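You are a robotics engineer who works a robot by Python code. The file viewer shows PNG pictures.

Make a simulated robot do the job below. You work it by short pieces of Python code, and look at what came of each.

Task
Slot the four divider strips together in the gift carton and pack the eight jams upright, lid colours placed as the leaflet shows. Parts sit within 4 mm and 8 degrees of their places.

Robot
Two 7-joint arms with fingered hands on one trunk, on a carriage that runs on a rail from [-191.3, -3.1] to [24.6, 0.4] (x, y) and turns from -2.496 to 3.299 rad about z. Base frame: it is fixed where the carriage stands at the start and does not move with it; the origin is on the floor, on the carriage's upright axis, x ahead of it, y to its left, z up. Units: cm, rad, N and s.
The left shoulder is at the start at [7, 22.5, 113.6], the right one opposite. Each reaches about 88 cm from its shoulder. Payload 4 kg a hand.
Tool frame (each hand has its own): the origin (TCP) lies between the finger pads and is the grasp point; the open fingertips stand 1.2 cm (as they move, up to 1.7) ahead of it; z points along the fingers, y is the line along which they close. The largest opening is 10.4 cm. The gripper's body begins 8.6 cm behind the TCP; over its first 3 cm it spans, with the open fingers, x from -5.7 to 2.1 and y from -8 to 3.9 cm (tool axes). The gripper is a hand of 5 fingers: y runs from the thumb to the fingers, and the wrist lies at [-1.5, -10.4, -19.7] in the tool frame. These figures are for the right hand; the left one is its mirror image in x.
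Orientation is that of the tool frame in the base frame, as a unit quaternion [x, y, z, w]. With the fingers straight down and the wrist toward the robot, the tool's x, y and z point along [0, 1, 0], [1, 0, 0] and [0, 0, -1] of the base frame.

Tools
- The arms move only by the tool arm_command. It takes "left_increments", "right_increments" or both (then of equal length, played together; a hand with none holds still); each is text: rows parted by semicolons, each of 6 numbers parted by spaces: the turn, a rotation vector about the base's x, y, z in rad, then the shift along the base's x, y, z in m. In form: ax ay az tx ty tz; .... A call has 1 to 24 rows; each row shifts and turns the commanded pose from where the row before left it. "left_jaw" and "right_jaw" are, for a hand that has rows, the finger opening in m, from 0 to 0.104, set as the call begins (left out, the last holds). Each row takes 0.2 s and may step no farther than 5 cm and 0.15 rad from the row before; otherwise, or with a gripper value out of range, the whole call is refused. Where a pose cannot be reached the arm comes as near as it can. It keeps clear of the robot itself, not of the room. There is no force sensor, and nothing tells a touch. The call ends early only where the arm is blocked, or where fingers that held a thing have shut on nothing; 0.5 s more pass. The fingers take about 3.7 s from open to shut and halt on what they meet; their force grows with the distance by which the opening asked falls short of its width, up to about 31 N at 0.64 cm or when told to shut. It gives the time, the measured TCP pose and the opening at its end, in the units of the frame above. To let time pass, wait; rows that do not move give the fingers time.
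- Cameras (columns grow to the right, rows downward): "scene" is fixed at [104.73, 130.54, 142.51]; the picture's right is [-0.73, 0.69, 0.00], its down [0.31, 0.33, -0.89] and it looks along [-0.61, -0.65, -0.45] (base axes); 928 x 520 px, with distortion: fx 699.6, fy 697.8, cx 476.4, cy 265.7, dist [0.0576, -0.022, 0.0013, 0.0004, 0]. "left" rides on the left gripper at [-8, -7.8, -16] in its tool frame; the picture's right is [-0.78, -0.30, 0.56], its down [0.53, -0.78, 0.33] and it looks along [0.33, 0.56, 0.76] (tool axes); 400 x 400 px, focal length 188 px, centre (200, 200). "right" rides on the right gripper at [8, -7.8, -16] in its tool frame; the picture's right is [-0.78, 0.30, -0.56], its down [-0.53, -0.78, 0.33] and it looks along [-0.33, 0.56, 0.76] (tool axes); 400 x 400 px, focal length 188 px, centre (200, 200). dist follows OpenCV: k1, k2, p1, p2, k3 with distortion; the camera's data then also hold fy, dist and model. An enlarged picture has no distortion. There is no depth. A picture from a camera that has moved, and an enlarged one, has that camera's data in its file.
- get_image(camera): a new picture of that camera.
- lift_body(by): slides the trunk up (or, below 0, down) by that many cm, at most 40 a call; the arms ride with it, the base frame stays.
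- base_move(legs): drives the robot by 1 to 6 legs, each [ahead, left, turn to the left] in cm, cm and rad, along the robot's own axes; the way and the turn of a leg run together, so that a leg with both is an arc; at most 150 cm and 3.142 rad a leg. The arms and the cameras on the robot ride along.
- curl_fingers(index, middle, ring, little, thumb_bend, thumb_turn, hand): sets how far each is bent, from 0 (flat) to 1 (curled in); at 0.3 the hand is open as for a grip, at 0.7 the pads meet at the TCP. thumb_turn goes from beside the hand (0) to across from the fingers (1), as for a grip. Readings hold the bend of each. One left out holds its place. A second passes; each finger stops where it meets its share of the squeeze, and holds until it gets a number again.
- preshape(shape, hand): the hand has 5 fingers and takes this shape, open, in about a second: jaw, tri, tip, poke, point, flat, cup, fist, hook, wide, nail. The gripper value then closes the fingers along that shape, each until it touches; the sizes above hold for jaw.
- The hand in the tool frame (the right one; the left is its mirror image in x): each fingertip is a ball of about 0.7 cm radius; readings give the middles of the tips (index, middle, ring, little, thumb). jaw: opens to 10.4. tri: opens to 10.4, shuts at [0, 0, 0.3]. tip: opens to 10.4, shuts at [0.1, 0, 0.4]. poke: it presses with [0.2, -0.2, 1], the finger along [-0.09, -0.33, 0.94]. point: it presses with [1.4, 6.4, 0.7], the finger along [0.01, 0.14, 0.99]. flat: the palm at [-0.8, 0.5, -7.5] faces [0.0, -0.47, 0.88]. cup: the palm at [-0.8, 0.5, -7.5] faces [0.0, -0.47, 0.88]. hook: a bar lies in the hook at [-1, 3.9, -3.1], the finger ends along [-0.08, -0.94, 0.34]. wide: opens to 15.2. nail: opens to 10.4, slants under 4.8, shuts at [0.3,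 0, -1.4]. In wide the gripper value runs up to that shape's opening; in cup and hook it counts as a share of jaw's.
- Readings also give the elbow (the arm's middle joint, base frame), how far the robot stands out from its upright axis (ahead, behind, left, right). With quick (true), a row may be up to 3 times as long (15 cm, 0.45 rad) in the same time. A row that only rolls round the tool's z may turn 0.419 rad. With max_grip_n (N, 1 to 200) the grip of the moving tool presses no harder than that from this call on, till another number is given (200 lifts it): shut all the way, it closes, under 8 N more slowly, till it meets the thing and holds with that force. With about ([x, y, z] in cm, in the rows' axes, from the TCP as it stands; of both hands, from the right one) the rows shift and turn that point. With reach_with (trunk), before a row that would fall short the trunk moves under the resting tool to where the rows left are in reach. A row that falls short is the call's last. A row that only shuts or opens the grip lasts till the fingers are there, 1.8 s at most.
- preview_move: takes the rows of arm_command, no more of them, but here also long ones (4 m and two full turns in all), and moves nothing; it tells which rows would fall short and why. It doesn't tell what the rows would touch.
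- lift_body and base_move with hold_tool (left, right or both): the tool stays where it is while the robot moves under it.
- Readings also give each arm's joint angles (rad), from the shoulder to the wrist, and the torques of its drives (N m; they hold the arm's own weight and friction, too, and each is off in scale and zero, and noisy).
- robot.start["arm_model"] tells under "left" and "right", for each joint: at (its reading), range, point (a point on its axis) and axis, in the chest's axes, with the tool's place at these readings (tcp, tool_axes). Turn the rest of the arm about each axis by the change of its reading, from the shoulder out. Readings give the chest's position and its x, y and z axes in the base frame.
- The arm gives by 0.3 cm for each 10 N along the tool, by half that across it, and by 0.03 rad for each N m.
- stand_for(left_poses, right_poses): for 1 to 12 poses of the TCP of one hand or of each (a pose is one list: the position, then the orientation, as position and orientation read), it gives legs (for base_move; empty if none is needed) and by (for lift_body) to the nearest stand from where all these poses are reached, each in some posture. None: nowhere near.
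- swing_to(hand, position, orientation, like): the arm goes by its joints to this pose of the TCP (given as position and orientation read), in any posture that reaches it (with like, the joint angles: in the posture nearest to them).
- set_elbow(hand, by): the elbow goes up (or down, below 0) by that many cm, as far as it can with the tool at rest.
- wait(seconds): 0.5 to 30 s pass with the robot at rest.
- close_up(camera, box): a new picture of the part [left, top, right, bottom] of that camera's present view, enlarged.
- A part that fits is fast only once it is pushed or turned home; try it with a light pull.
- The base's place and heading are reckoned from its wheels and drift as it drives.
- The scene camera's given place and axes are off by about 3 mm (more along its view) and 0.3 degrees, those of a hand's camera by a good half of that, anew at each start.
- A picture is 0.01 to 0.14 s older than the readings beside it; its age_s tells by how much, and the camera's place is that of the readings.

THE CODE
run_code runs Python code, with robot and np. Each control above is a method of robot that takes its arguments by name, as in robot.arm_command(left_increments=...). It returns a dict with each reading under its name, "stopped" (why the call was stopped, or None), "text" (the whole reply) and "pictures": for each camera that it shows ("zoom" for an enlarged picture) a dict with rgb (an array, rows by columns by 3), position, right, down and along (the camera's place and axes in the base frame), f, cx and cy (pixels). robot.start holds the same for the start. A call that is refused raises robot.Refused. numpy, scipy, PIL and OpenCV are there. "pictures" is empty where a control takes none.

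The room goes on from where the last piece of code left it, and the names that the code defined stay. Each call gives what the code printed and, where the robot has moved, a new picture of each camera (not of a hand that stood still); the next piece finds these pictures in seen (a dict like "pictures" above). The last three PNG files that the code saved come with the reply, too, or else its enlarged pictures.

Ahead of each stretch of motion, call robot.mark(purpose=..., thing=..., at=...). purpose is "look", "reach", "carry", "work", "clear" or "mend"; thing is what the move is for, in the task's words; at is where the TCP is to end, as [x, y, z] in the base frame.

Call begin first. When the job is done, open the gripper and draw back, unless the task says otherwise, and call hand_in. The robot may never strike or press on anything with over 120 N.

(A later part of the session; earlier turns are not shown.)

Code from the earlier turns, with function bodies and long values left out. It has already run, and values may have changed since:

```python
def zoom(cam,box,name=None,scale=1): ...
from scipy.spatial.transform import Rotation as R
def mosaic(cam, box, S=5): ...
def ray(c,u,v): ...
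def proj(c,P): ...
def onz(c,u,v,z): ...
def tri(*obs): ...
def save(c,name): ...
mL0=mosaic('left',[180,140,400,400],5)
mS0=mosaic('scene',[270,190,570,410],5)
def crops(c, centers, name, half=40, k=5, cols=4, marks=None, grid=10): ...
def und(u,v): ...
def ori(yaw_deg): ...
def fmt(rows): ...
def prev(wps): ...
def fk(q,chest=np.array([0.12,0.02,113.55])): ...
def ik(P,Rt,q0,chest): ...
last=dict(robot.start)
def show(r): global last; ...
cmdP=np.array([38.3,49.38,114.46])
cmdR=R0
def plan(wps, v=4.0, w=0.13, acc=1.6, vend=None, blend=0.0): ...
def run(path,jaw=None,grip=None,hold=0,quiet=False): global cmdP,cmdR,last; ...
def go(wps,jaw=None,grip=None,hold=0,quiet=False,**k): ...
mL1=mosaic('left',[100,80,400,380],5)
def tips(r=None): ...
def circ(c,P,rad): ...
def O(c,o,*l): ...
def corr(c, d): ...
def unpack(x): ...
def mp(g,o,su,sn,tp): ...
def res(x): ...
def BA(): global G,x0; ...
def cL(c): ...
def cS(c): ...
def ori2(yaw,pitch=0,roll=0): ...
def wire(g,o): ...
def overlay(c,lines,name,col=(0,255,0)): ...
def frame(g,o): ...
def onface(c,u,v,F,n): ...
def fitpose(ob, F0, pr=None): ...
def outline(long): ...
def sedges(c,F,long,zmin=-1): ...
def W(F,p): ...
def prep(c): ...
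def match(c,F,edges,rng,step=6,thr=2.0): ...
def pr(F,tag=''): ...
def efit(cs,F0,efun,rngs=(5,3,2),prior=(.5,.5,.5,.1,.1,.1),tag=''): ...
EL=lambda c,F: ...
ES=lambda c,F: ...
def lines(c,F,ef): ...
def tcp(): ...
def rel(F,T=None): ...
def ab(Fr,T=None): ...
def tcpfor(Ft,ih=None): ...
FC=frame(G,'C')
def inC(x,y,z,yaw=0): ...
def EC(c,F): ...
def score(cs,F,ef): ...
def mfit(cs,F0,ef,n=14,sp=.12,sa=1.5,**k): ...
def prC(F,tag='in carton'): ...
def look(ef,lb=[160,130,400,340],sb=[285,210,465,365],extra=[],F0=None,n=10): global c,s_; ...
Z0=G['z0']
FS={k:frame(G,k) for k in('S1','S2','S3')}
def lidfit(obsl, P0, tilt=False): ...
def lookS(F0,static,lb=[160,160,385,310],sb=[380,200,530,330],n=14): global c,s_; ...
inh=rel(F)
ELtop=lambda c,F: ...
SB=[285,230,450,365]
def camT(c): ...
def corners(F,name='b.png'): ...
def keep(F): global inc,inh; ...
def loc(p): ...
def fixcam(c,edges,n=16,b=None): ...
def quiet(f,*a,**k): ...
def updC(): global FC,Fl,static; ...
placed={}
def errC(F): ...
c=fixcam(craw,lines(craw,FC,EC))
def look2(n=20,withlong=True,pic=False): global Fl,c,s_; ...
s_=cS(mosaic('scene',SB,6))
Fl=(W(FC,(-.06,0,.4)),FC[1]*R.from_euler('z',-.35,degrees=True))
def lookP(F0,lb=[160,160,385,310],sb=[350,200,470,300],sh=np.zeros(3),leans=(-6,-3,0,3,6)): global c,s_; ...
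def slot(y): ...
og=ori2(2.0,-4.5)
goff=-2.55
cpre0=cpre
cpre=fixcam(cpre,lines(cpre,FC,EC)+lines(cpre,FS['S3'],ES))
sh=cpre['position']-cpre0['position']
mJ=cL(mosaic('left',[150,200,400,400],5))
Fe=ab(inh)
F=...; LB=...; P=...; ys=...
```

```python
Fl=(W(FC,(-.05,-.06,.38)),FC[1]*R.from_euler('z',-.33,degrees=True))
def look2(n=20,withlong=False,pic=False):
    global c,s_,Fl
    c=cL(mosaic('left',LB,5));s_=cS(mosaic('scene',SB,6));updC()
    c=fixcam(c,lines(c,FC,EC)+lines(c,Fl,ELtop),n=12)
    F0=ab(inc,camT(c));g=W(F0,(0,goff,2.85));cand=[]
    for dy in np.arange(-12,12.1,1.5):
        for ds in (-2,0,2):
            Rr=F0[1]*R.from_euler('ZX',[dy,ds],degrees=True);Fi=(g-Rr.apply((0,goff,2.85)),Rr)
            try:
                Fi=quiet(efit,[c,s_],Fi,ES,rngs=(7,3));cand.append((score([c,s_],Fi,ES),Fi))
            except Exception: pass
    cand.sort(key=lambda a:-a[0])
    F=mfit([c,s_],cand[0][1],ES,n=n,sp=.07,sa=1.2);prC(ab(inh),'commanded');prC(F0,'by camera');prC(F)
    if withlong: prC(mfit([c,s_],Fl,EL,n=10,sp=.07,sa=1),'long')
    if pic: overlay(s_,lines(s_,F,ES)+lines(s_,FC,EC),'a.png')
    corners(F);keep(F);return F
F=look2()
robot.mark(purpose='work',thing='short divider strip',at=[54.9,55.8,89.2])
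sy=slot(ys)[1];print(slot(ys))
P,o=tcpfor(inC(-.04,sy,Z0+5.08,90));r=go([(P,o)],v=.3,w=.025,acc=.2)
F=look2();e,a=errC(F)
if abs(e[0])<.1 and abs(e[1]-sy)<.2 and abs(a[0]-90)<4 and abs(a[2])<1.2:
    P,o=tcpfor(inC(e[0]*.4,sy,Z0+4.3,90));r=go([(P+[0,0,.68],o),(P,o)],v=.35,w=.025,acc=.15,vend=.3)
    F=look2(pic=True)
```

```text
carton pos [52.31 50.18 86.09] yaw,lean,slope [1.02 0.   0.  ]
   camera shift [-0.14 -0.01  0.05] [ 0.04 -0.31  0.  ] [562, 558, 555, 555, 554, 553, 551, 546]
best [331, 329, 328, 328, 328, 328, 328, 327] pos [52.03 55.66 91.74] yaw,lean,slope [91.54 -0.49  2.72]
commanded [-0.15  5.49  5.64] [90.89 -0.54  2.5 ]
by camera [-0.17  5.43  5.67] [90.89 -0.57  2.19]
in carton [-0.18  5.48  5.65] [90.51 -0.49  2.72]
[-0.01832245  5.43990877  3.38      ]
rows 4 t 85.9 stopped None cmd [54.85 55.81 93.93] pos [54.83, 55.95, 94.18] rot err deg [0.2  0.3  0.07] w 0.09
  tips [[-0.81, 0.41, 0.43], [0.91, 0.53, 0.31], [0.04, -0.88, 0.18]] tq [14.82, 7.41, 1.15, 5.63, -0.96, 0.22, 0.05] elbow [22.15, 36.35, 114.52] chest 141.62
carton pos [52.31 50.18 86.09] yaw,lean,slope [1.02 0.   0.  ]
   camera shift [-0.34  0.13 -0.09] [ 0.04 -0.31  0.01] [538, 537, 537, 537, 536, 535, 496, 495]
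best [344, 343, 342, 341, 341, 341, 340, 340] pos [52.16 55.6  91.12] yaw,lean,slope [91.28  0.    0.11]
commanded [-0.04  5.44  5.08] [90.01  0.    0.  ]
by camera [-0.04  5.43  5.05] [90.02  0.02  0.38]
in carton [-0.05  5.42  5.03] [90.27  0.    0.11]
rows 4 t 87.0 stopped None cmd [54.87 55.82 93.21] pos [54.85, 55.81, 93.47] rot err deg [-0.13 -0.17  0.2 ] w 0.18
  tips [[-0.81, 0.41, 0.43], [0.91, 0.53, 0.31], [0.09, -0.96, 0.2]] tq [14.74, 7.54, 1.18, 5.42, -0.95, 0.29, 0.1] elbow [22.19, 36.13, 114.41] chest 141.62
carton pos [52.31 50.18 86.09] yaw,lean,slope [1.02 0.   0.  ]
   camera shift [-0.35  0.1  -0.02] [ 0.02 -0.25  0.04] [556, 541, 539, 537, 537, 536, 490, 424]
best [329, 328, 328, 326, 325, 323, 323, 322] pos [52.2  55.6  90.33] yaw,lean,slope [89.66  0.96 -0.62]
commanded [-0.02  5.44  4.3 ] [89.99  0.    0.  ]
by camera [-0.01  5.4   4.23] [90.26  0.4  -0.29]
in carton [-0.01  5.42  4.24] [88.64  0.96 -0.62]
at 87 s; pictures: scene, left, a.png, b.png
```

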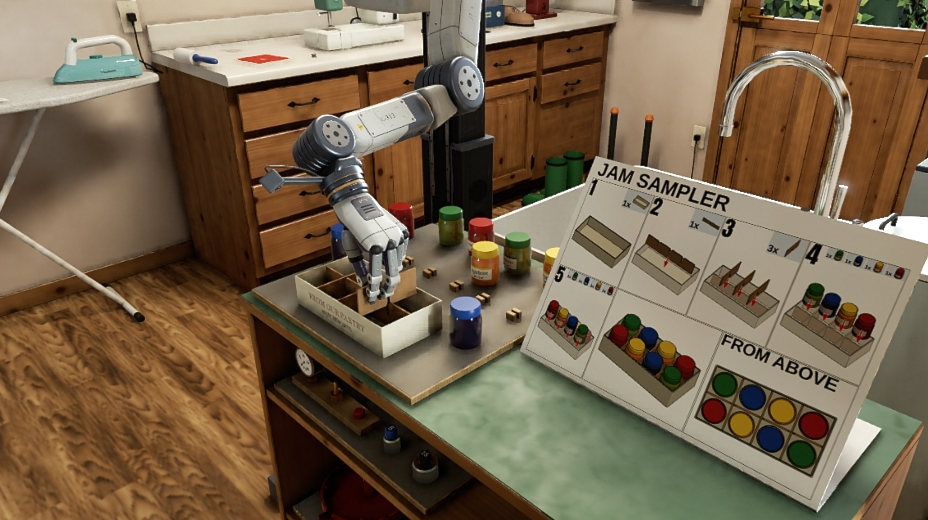

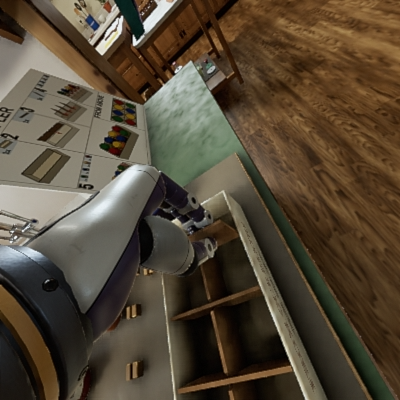

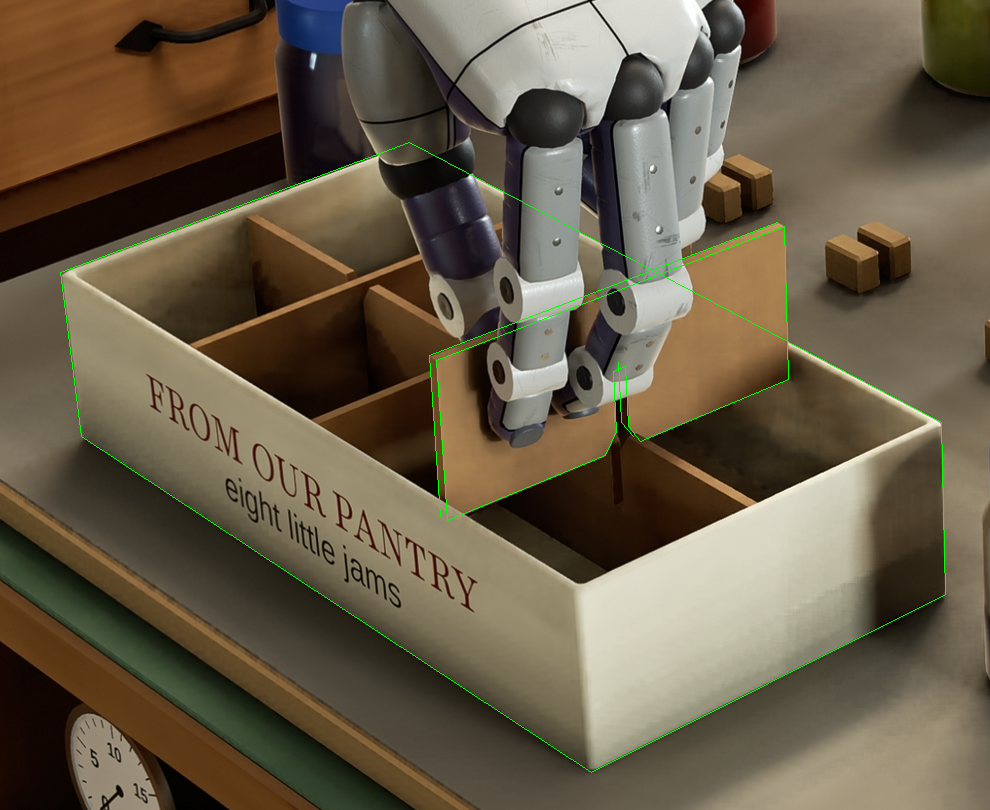

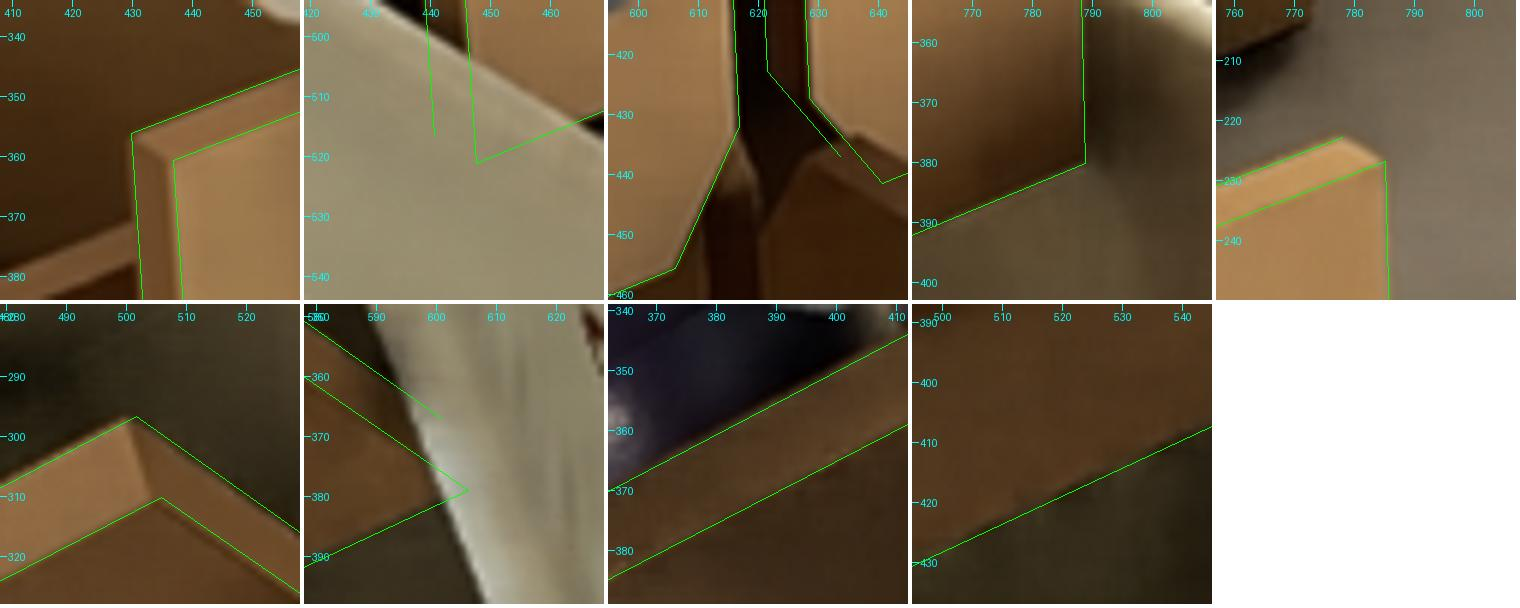

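```python
P,o=tcpfor(inC(-.02,sy,Z0+2.4,90));r=go([(P+[0,0,1.4],o),(P,o)],v=.6,w=.04,acc=.3,vend=.3)
F=look2();e,a=errC(F)
if abs(e[0])<.17 and abs(e[1]-sy)<.17 and abs(a[0]-90)<4 and abs(a[2])<1.5:
    P,o=tcpfor(inC(-.01,sy+.02,Z0+.45,90));r=go([(P+[0,0,1.6],o),(P,o)],v=.5,w=.03,acc=.2,vend=.25)
    F=look2(pic=True)
```

```text
rows 5 t 88.3 stopped None cmd [54.89 55.86 91.34] pos [54.94, 55.88, 91.48] rot err deg [-0.08 -0.24 -0.09] w 0.18
  tips [[-0.81, 0.41, 0.43], [0.91, 0.53, 0.31], [0.09, -0.96, 0.2]] tq [15.07, 7.36, 0.97, 5.47, -1.0, 0.24, 0.09] elbow [22.9, 35.72, 114.48] chest 141.62
carton pos [52.31 50.18 86.09] yaw,lean,slope [1.02 0.   0.  ]
   camera shift [-0.29 -0.02  0.03] [ 0.08 -0.1   0.03] [573, 569, 564, 564, 559, 350, 287, 277]
best [279, 274, 274, 273, 272, 271, 271, 270] pos [52.19 55.59 88.47] yaw,lean,slope [90.55  0.   -0.04]
commanded [-0.02  5.44  2.4 ] [90.  0. -0.]
by camera [-0.01  5.39  2.4 ] [89.65 -0.15 -0.07]
in carton [-0.03  5.41  2.38] [89.53  0.   -0.04]
rows 6 t 89.7 stopped None cmd [54.91 55.93 89.41] pos [54.99, 55.96, 89.78] rot err deg [-0.2  -0.42 -0.11] w 0.15
  tips [[-0.91, 0.37, 0.36], [0.91, 0.53, 0.31], [0.03, -0.93, 0.1]] tq [14.12, 7.95, 1.12, 5.53, -0.84, 0.22, 0.09] elbow [23.62, 35.33, 114.69] chest 141.62
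carton pos [52.31 50.18 86.09] yaw,lean,slope [1.02 0.   0.  ]
   camera shift [-0.19  0.07 -0.06] [ 0.01 -0.1   0.  ] [605, 591, 589, 589, 586, 582, 581, 580]
best [226, 223, 223, 217, 216, 215, 213, 212] pos [52.25 55.66 86.64] yaw,lean,slope [91.73 -0.19 -0.32]
commanded [-0.01  5.46  0.45] [90.  0. -0.]
by camera [-0.02  5.52  0.55] [90.03  0.03  0.04]
in carton [0.03 5.48 0.55] [90.71 -0.19 -0.32]
at 90 s; pictures: scene, left, a.png, b.png
```

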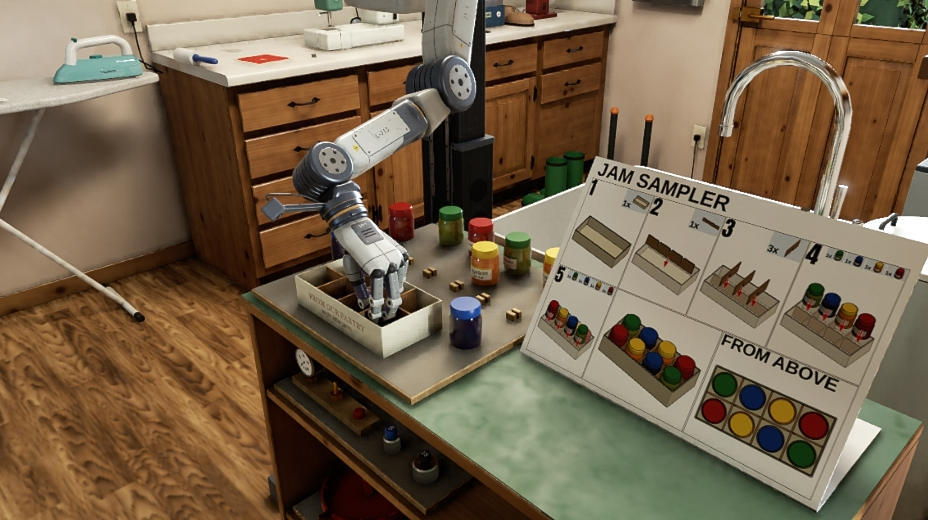

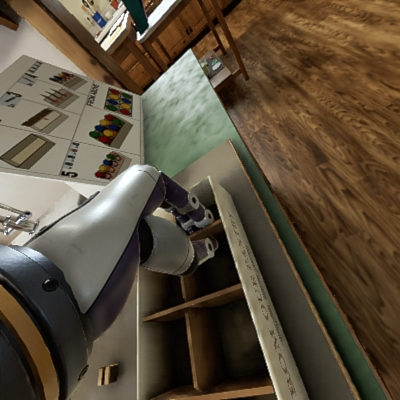

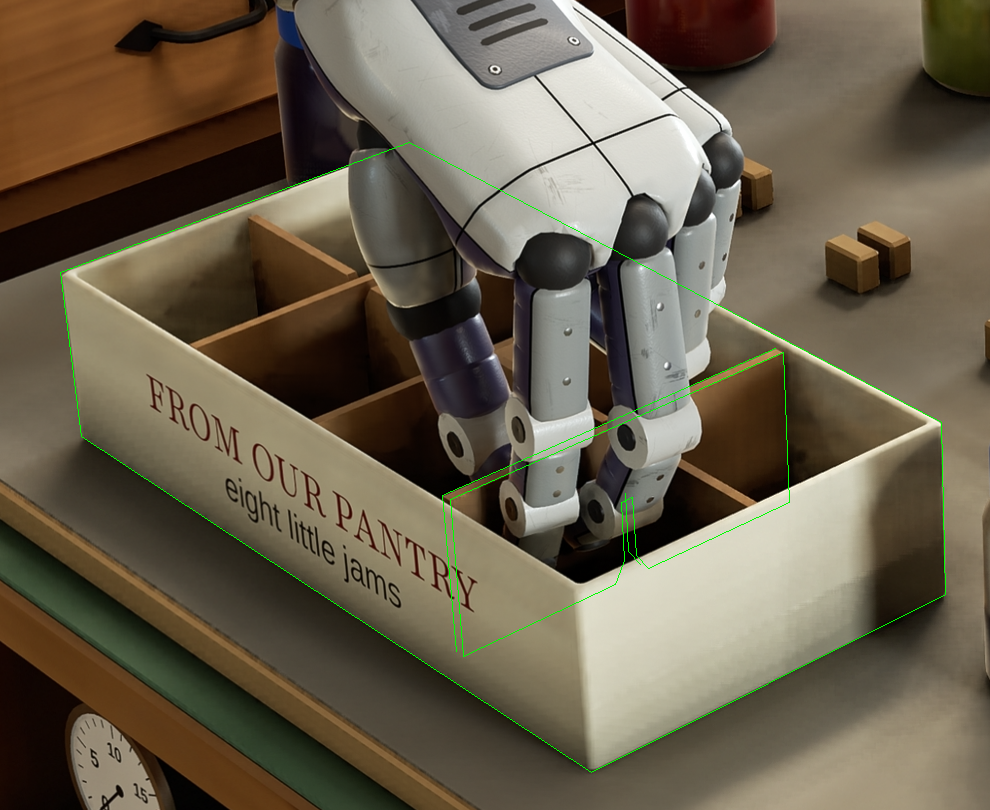

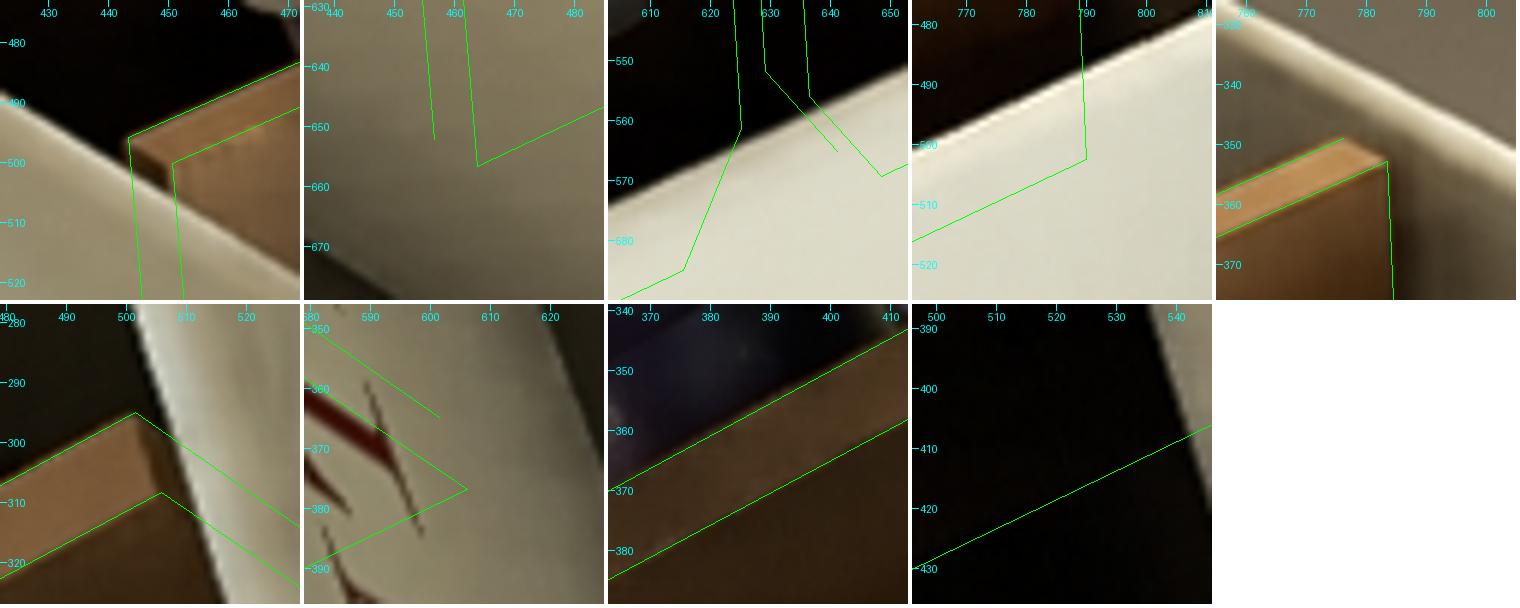

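```python
r=go([(cmdP+[0,0,-.27],cmdR)],v=.2,acc=.3)
placed['S3']=inC(0,5.47,Z0+.4,90.3)
robot.mark(purpose='clear',thing='short divider strip',at=[54.9,55.9,94])
r=run([],jaw=1.6,hold=1)
zoom('scene',[520,230,900,490],'a.png')
sJ=cS(mosaic('scene',[320,190,570,360],6))
JD=dict(rl=2.22,hl=1.45,H=6.5,rb=2.4)
def EJ(c,F,body=True):
    # jar frame: origin at the middle of the lid's top, z up
    e=F[1].inv().apply(c['position']-F[0]);ph=np.arctan2(e[1],e[0]);d=np.hypot(e[0],e[1]);out=[];rl,hl,H,rb=JD['rl'],JD['hl'],JD['H'],JD['rb']
    pt=lambda r,a,z:(r*np.cos(a),r*np.sin(a),z)
    A=np.linspace(0,2*np.pi,25)+ph
    out+=[np.array([pt(rl*1.005,a,0),pt(rl*1.005,b,0)]) for a,b in zip(A,A[1:])]
    if d>rb+.3:
        h=np.arccos(rl/d);A=np.linspace(-h,h,11)+ph
        out+=[np.array([pt(rl*1.005,a,-hl),pt(rl*1.005,b,-hl)]) for a,b in zip(A,A[1:])]
        out+=[np.array([pt(rl,ph+s*h,-.1),pt(rl,ph+s*h,-hl)]) for s in(-1,1)]
        h=np.arccos(rb/d)
        if body: out+=[np.array([pt(rb,ph+s*h,-2.2),pt(rb,ph+s*h,-H+.5)]) for s in(-1,1)]
    return out
J={}
for k,uv in {'blue1':(367,185),'red1':(653,82),'grn1':(904,101),'red2':(1055,159),'grn2':(1240,233),'yel1':(1075,282),'yel2':(1441,314),'blue2':(977,568)}.items(): J[k]=(onz(cS(mS0),*uv,92.55),R.identity())
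overlay(sJ,[l for k in J for l in lines(sJ,J[k],EJ)],'b.png')
overlay(mJ,[l for k in('yel1','grn2','yel2') for l in lines(mJ,J[k],EJ)],'c.png')
```

```text
rows 2 t 90.5 stopped None cmd [54.91 55.93 89.14] pos [54.89, 56.0, 89.46] rot err deg [ 0.03 -0.41 -0.11] w 0.15
  tips [[-0.91, 0.37, 0.36], [0.91, 0.53, 0.31], [0.03, -0.93, 0.1]] tq [14.3, 6.74, 0.59, 4.55, -0.78, 0.19, 0.09] elbow [23.72, 35.1, 114.75] chest 141.63
rows 1 t 91.8 stopped None cmd [54.91 55.93 89.14] pos [54.92, 56.03, 89.32] rot err deg [-0.2  -0.31  0.01] w 1.72
  tips [[-0.87, 1.59, 0.4], [0.92, 1.46, 0.44], [0.02, -1.66, 0.32]] tq [15.0, 7.11, 0.8, 5.37, -0.93, 0.19, 0.07] elbow [23.69, 34.87, 114.71] chest 141.62
at 92 s; pictures: scene, left, a.png, b.png, c.png
```

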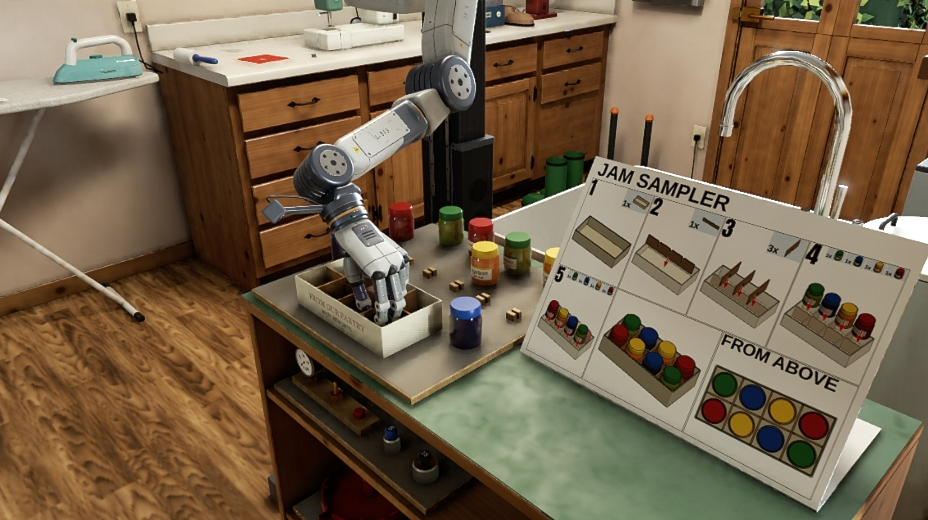

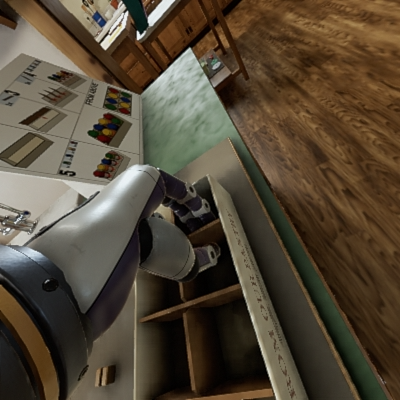

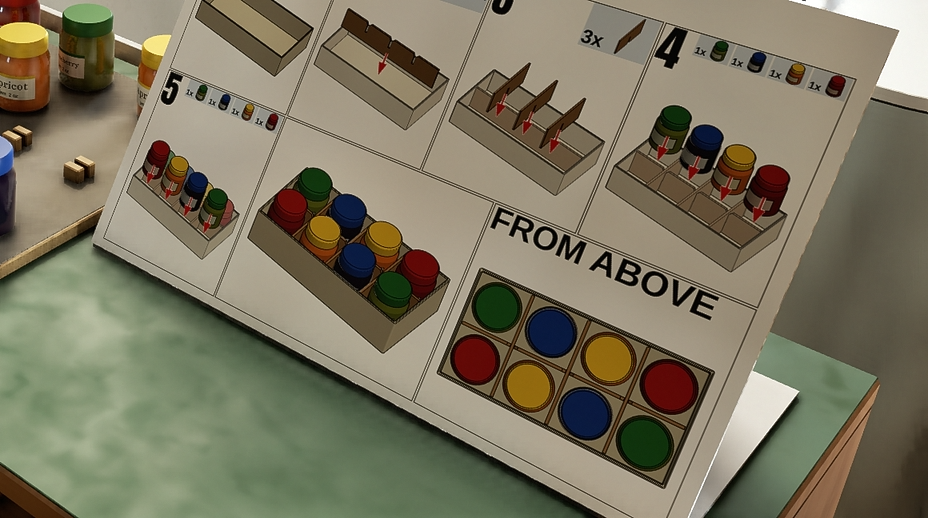

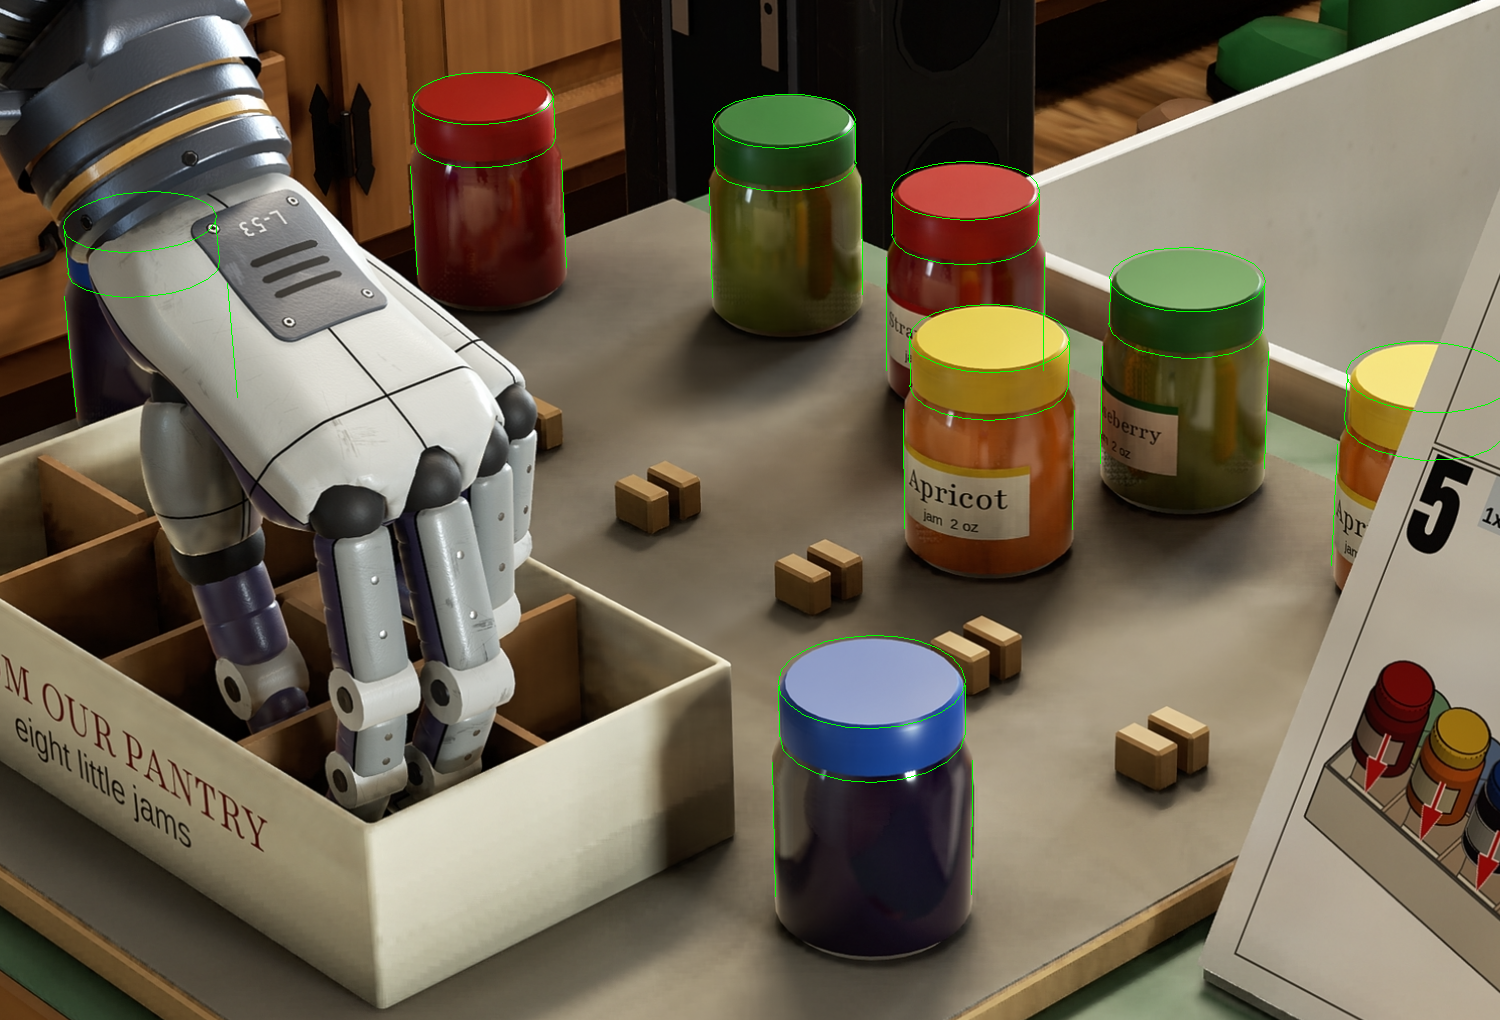

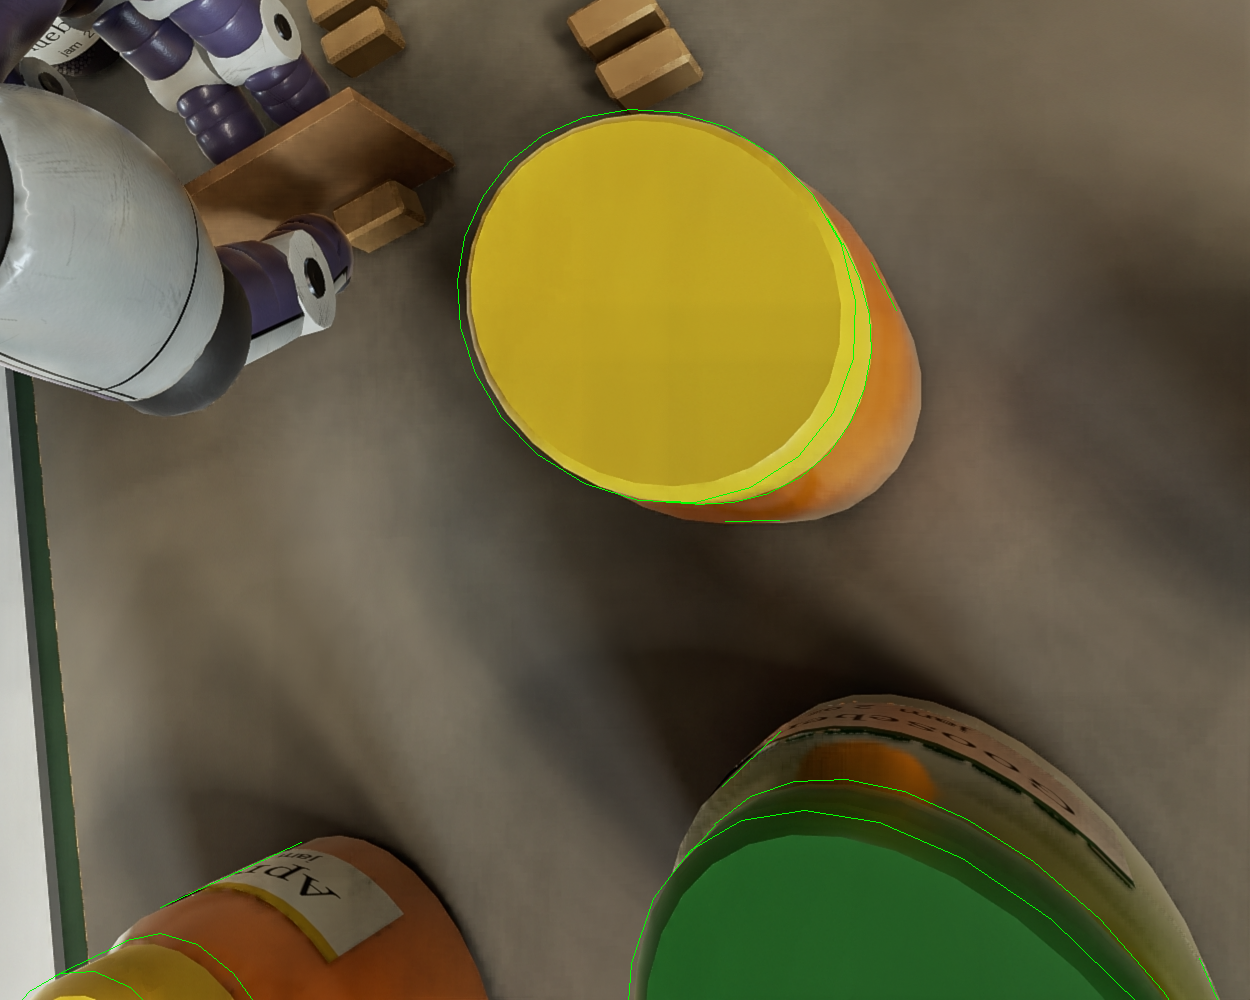

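```python
JD=dict(rl=2.2,hl=1.42,H=6.45,rb=2.4,rt=2.09)
def EJ(c,F,body=True):
    e=F[1].inv().apply(c['position']-F[0]);ph=np.arctan2(e[1],e[0]);d=np.hypot(e[0],e[1]);out=[];rl,hl,H,rb,rt=[JD[k] for k in('rl','hl','H','rb','rt')]
    pt=lambda r,a,z:(r*np.cos(a),r*np.sin(a),z)
    A=np.linspace(0,2*np.pi,25)+ph
    out+=[np.array([pt(rt*1.005,a,0),pt(rt*1.005,b,0)]) for a,b in zip(A,A[1:])]
    if d>rb+.3:
        h=np.arccos(rl/d);A=np.linspace(-h,h,11)+ph
        out+=[np.array([pt(rl*1.005,a,-hl),pt(rl*1.005,b,-hl)]) for a,b in zip(A,A[1:])]
        out+=[np.array([pt(rl,ph+s*h,-.1),pt(rl,ph+s*h,-hl)]) for s in(-1,1)]
        h=np.arccos(rb/d)
        if body:
            out+=[np.array([pt(rb,ph+s*h,-2.2),pt(rb,ph+s*h,-H+.5)]) for s in(-1,1)]
            A=np.linspace(-h,h,11)+ph;out+=[np.array([pt(rb,a,-H+.3),pt(rb,b,-H+.3)]) for a,b in zip(A,A[1:])]
    return out
UP=(.5,.5,.3,1e-5,1e-5,1e-5)
c0=corr(mL0,G['dL']+G['nL0']);c1=corr(mL1,G['dL']+G['nL1']);s0=cS(mS0)
for k in J:
    cs=[s0,c0]+([mJ,c1] if k in('yel1','grn2') else [])
    if k in('red1','blue2'): J[k]=efit([s0],J[k],EJ,prior=(.5,.5,1e-4,1e-5,1e-5,1e-5),rngs=(5,3,2,2),tag=k)
    else: J[k]=efit(cs,J[k],EJ,prior=UP,rngs=(5,3,2,2),tag=k)
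overlay(c0,[l for k in J for l in lines(c0,J[k],EJ)],'a.png')
crops(s0,[proj(s0,J[k][0]-[0,0,3.2]) for k in('blue2','grn1')],'b.png',half=140,k=2,cols=2,grid=50,marks=[proj(s0,l) for k in J for l in lines(s0,J[k],EJ)])
cells=[(-2.75,y) for y in(-8.25,-2.75,2.75,8.25)]+[(2.75,y) for y in(-8.25,-2.75,2.75,8.25)]
order=['grn1','blue1','yel1','red2','red1','yel2','blue2','grn2']
for k,ce in zip(order,cells):
    p=J[k][0]*[1,1,0];q=inC(*ce,0)[0];o1=ori2(30,-1.7);o2=ori2(46,-1.7)
    print(k,prev([(cmdP*[1,1,0]+[0,0,96],cmdR),(p+[0,0,96],o1),(p+[0,0,92],o1),(p+[0,0,100.3],o1),(q+[0,0,100.3],o2),(q+[0,0,92.4],o2)]).split('\n')[0])
```

```text
blue1 n [99, 117] med 0.71 pos [43.65 31.33 92.63] yaw,lean,slope [-0.  0.  0.]
red1 n [93] med 0.45 pos [30.07 30.33 92.55] yaw,lean,slope [ 0. -0.  0.]
grn1 n [98, 114] med 0.48 pos [24.46 38.41 92.58] yaw,lean,slope [-0. -0.  0.]
red2 n [91, 147] med 0.68 pos [24.24 46.43 92.62] yaw,lean,slope [ 0. -0. -0.]
grn2 n [95, 108, 203, 0] med 0.70 pos [24.07 55.39 92.66] yaw,lean,slope [-0. -0. -0.]
yel1 n [109, 107, 206, 191] med 0.73 pos [30.94 54.35 92.64] yaw,lean,slope [ 0.  0. -0.]
yel2 n [57, 133] med 0.51 pos [23.99 64.49 92.62] yaw,lean,slope [ 0. -0. -0.]
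blue2 n [121] med 0.64 pos [46.3  66.16 92.55] yaw,lean,slope [-0. -0.  0.]
grn1 every row is in reach
blue1 every row is in reach
yel1 every row is in reach
red2 every row is in reach
red1 every row is in reach
yel2 every row is in reach
blue2 every row is in reach
grn2 every row is in reach
at 92 s; pictures: scene, a.png, b.png
```

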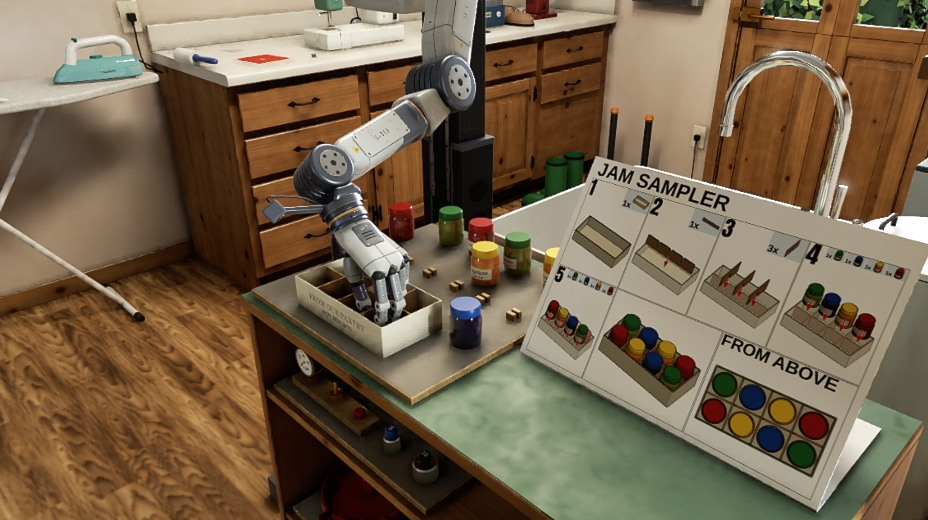

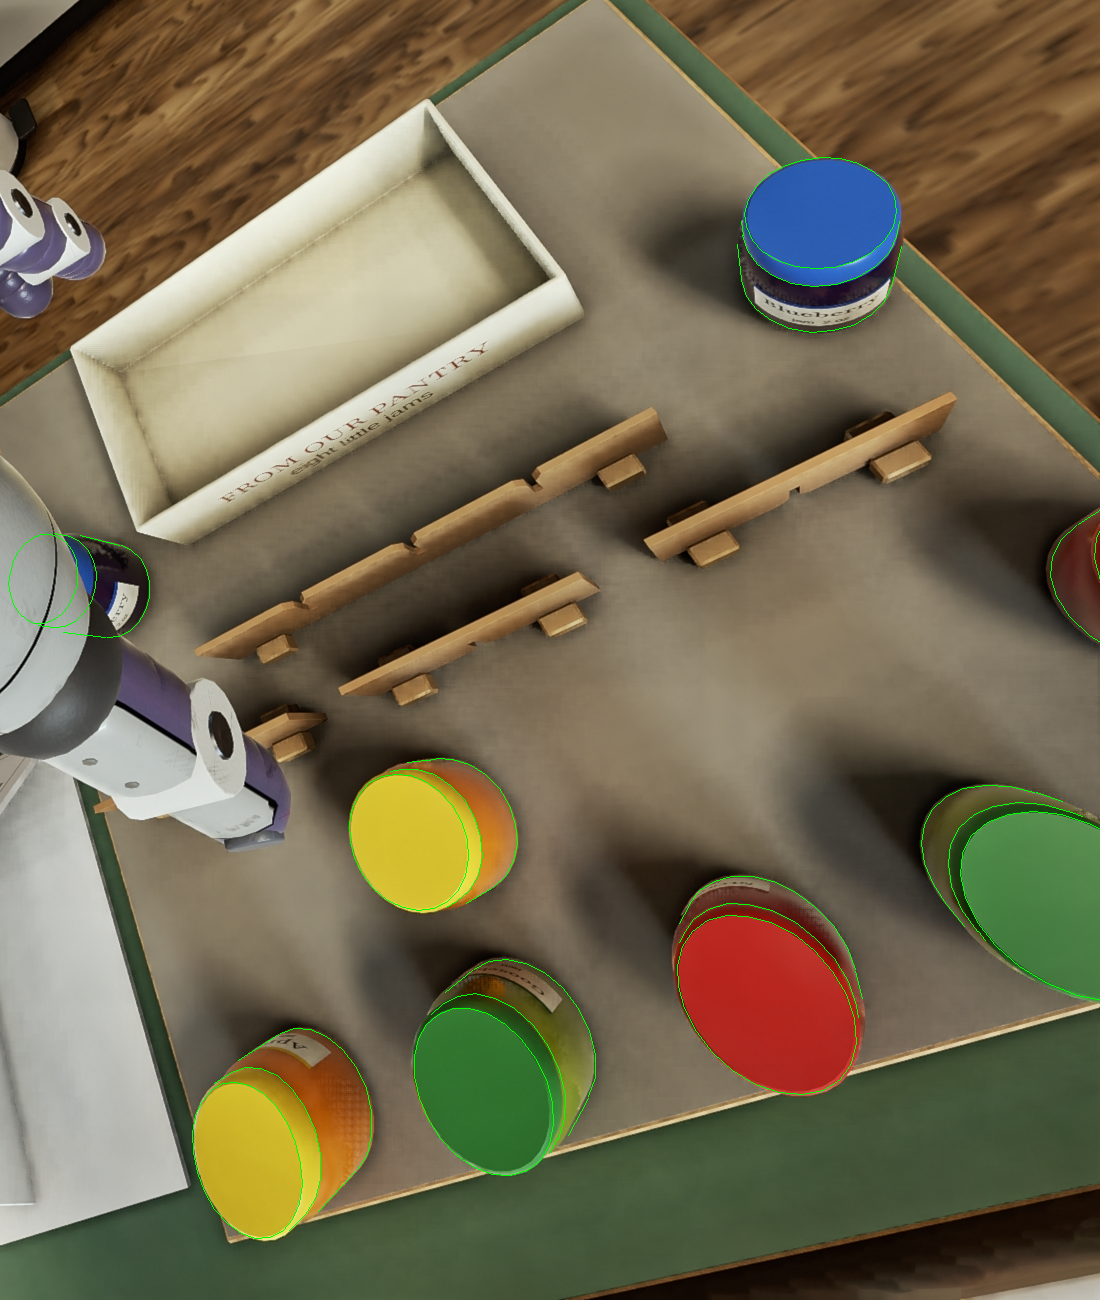

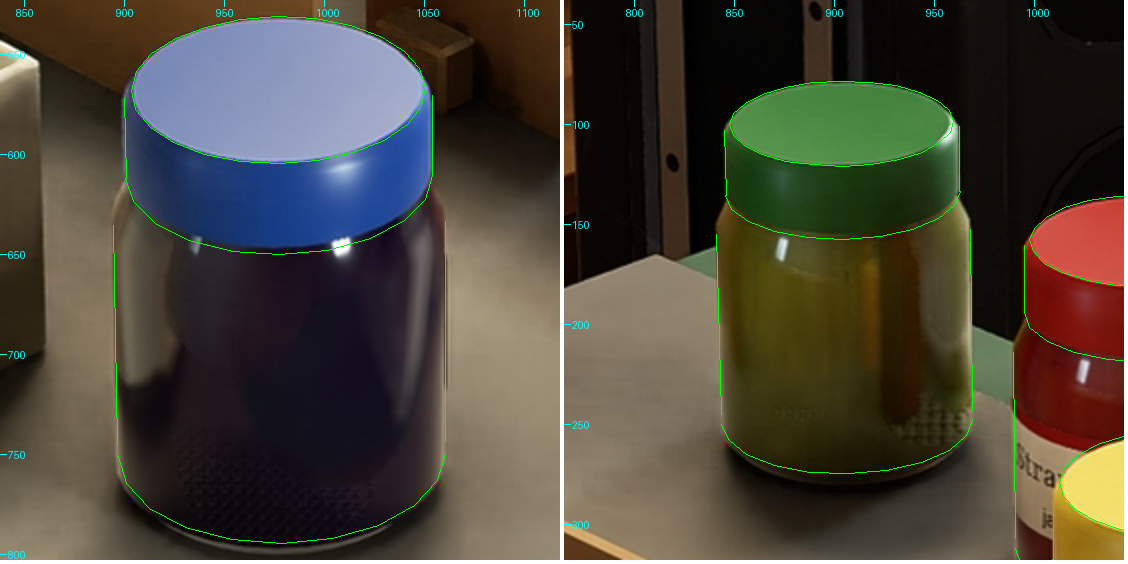

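```python
JD.update(hl=1.32,H=6.55)
for k in J: J[k]=(J[k][0]*[1,1,0]+[0,0,92.6],R.identity())
ZG=92.1
def reachjar(k,yaw=30,zt=96.6,name=''):
    p=J[k][0]*[1,1,0];o1=ori2(yaw,-1.7)
    robot.mark(purpose='reach',thing=name+' jam',at=(p+[0,0,ZG]).round(1).tolist())
    return go([(cmdP*[1,1,0]+[0,0,zt+.3],cmdR),(p+[0,0,zt],o1),(p+[0,0,ZG],o1)],jaw=6.4,v=3.6,w=.14,acc=1.0,vend=.6,blend=2.2)
r=reachjar('grn1',name='green-lidded')
c=cL(mosaic('left',[150,160,300,310],5))
F=mfit([c],J['grn1'],EJ,n=8,prior=UP);print('lid in tool',rel(F,(np.array(last['left_position']),cmdR))[0].round(2));overlay(c,lines(c,F,EJ),'a.png')
s_=cS(mosaic('scene',SB,6));updC();sG=s_
overlay(s_,lines(s_,Fl,ELtop)+[l for k in placed for l in lines(s_,placed[k],lambda c,F:sedges(c,F,False,zmin=3))],'b.png')
```

```text
rows 18 t 95.8 stopped None cmd [24.46 38.41 92.1 ] pos [24.35, 38.51, 92.3] rot err deg [ 0.04  0.03 -0.16] w 6.19
  tips [[-0.96, 3.87, 0.41], [0.92, 3.88, 0.38], [0.02, -4.01, 0.23]] tq [-4.41, 4.08, 2.75, 5.12, -0.59, 0.58, 0.12] elbow [-15.64, 39.57, 122.53] chest 141.63
best [137, 123, 120, 117, 113, 67, 50, 45] pos [24.66 38.41 92.58] yaw,lean,slope [-0.  0. -0.]
lid in tool [-0.25  0.23 -0.28]
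carton pos [52.31 50.44 86.09] yaw,lean,slope [1.17 0.   0.  ]
at 96 s; pictures: scene, left, a.png, b.png
```

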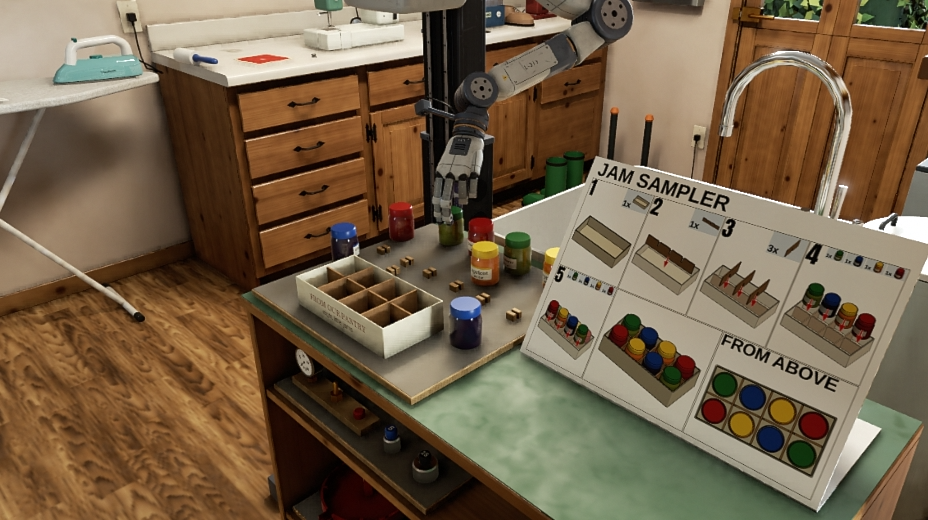

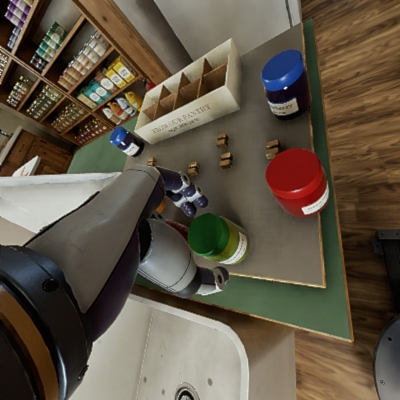

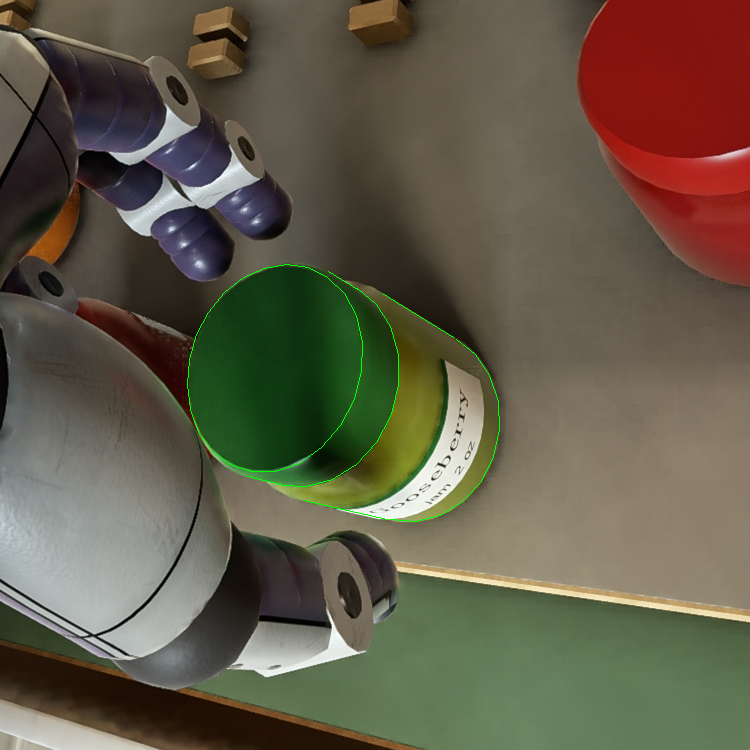

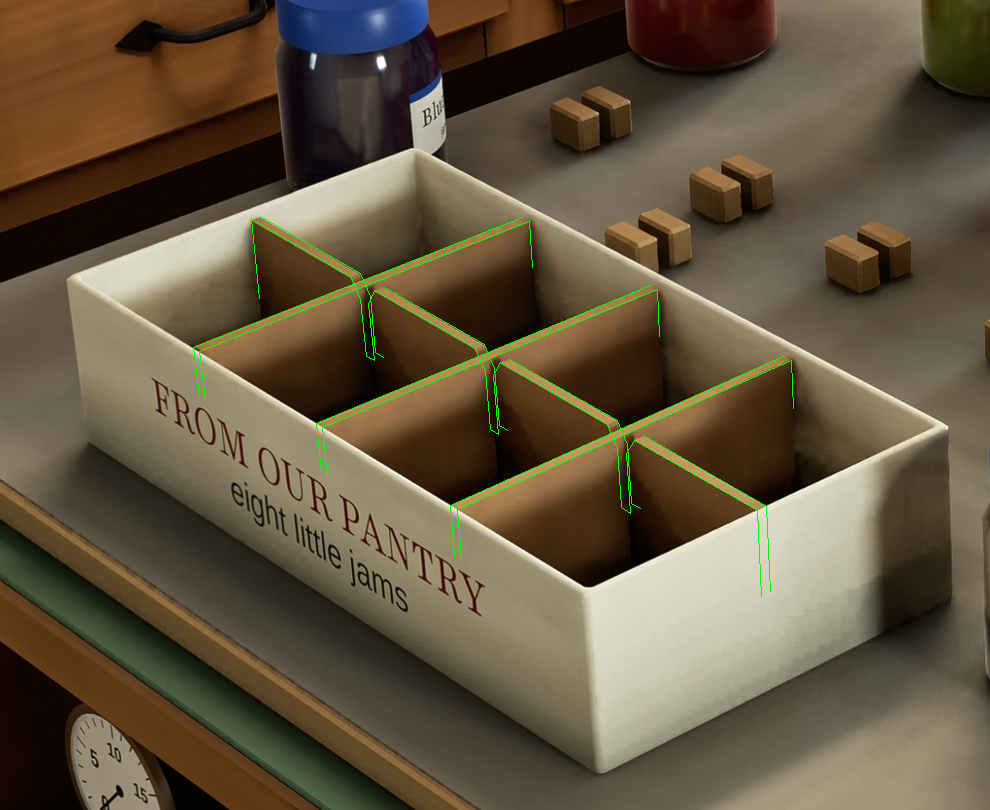

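```python
def mtcp(): return (np.array(last['left_position']),R.from_quat(last['left_orientation']))
JB=[150,160,300,310]
def gripjar(F,force=10):
    global c
    d=F[0]-mtcp()[0]-[0,0,.4];print('trim',d.round(2));assert np.linalg.norm(d)<.8
    run([(cmdP+d*.9,cmdR)],jaw=0,grip=force,hold=4)
    c=cL(mosaic('left',JB,5))
    F=mfit([c],F,EJ,n=16,sp=.08,prior=(.5,.5,.3,.1,.1,1e-4));print('lid in tool',rel(F,mtcp())[0].round(2));overlay(c,lines(c,F,EJ),'a.png');keep(F);return F
F=gripjar(F)
```

```text
trim [ 0.31 -0.1  -0.12]
rows 5 t 97.3 stopped None cmd [24.74 38.32 91.99] pos [24.78, 38.43, 92.32] rot err deg [-0.    0.19 -0.  ] w 3.85
  tips [[-0.89, 2.49, 0.39], [0.94, 2.51, 0.41], [-0.02, -2.84, 0.28]] tq [-3.78, 4.43, 2.65, 5.09, -0.71, 0.66, 0.07] elbow [-15.17, 40.15, 122.56] chest 141.62
best [134, 133, 133, 132, 120, 108, 97, 96] pos [24.57 38.43 92.49] yaw,lean,slope [-0.23  0.17 -0.58]
lid in tool [ 0.1  -0.18 -0.17]
at 97 s; pictures: scene, left, a.png
```

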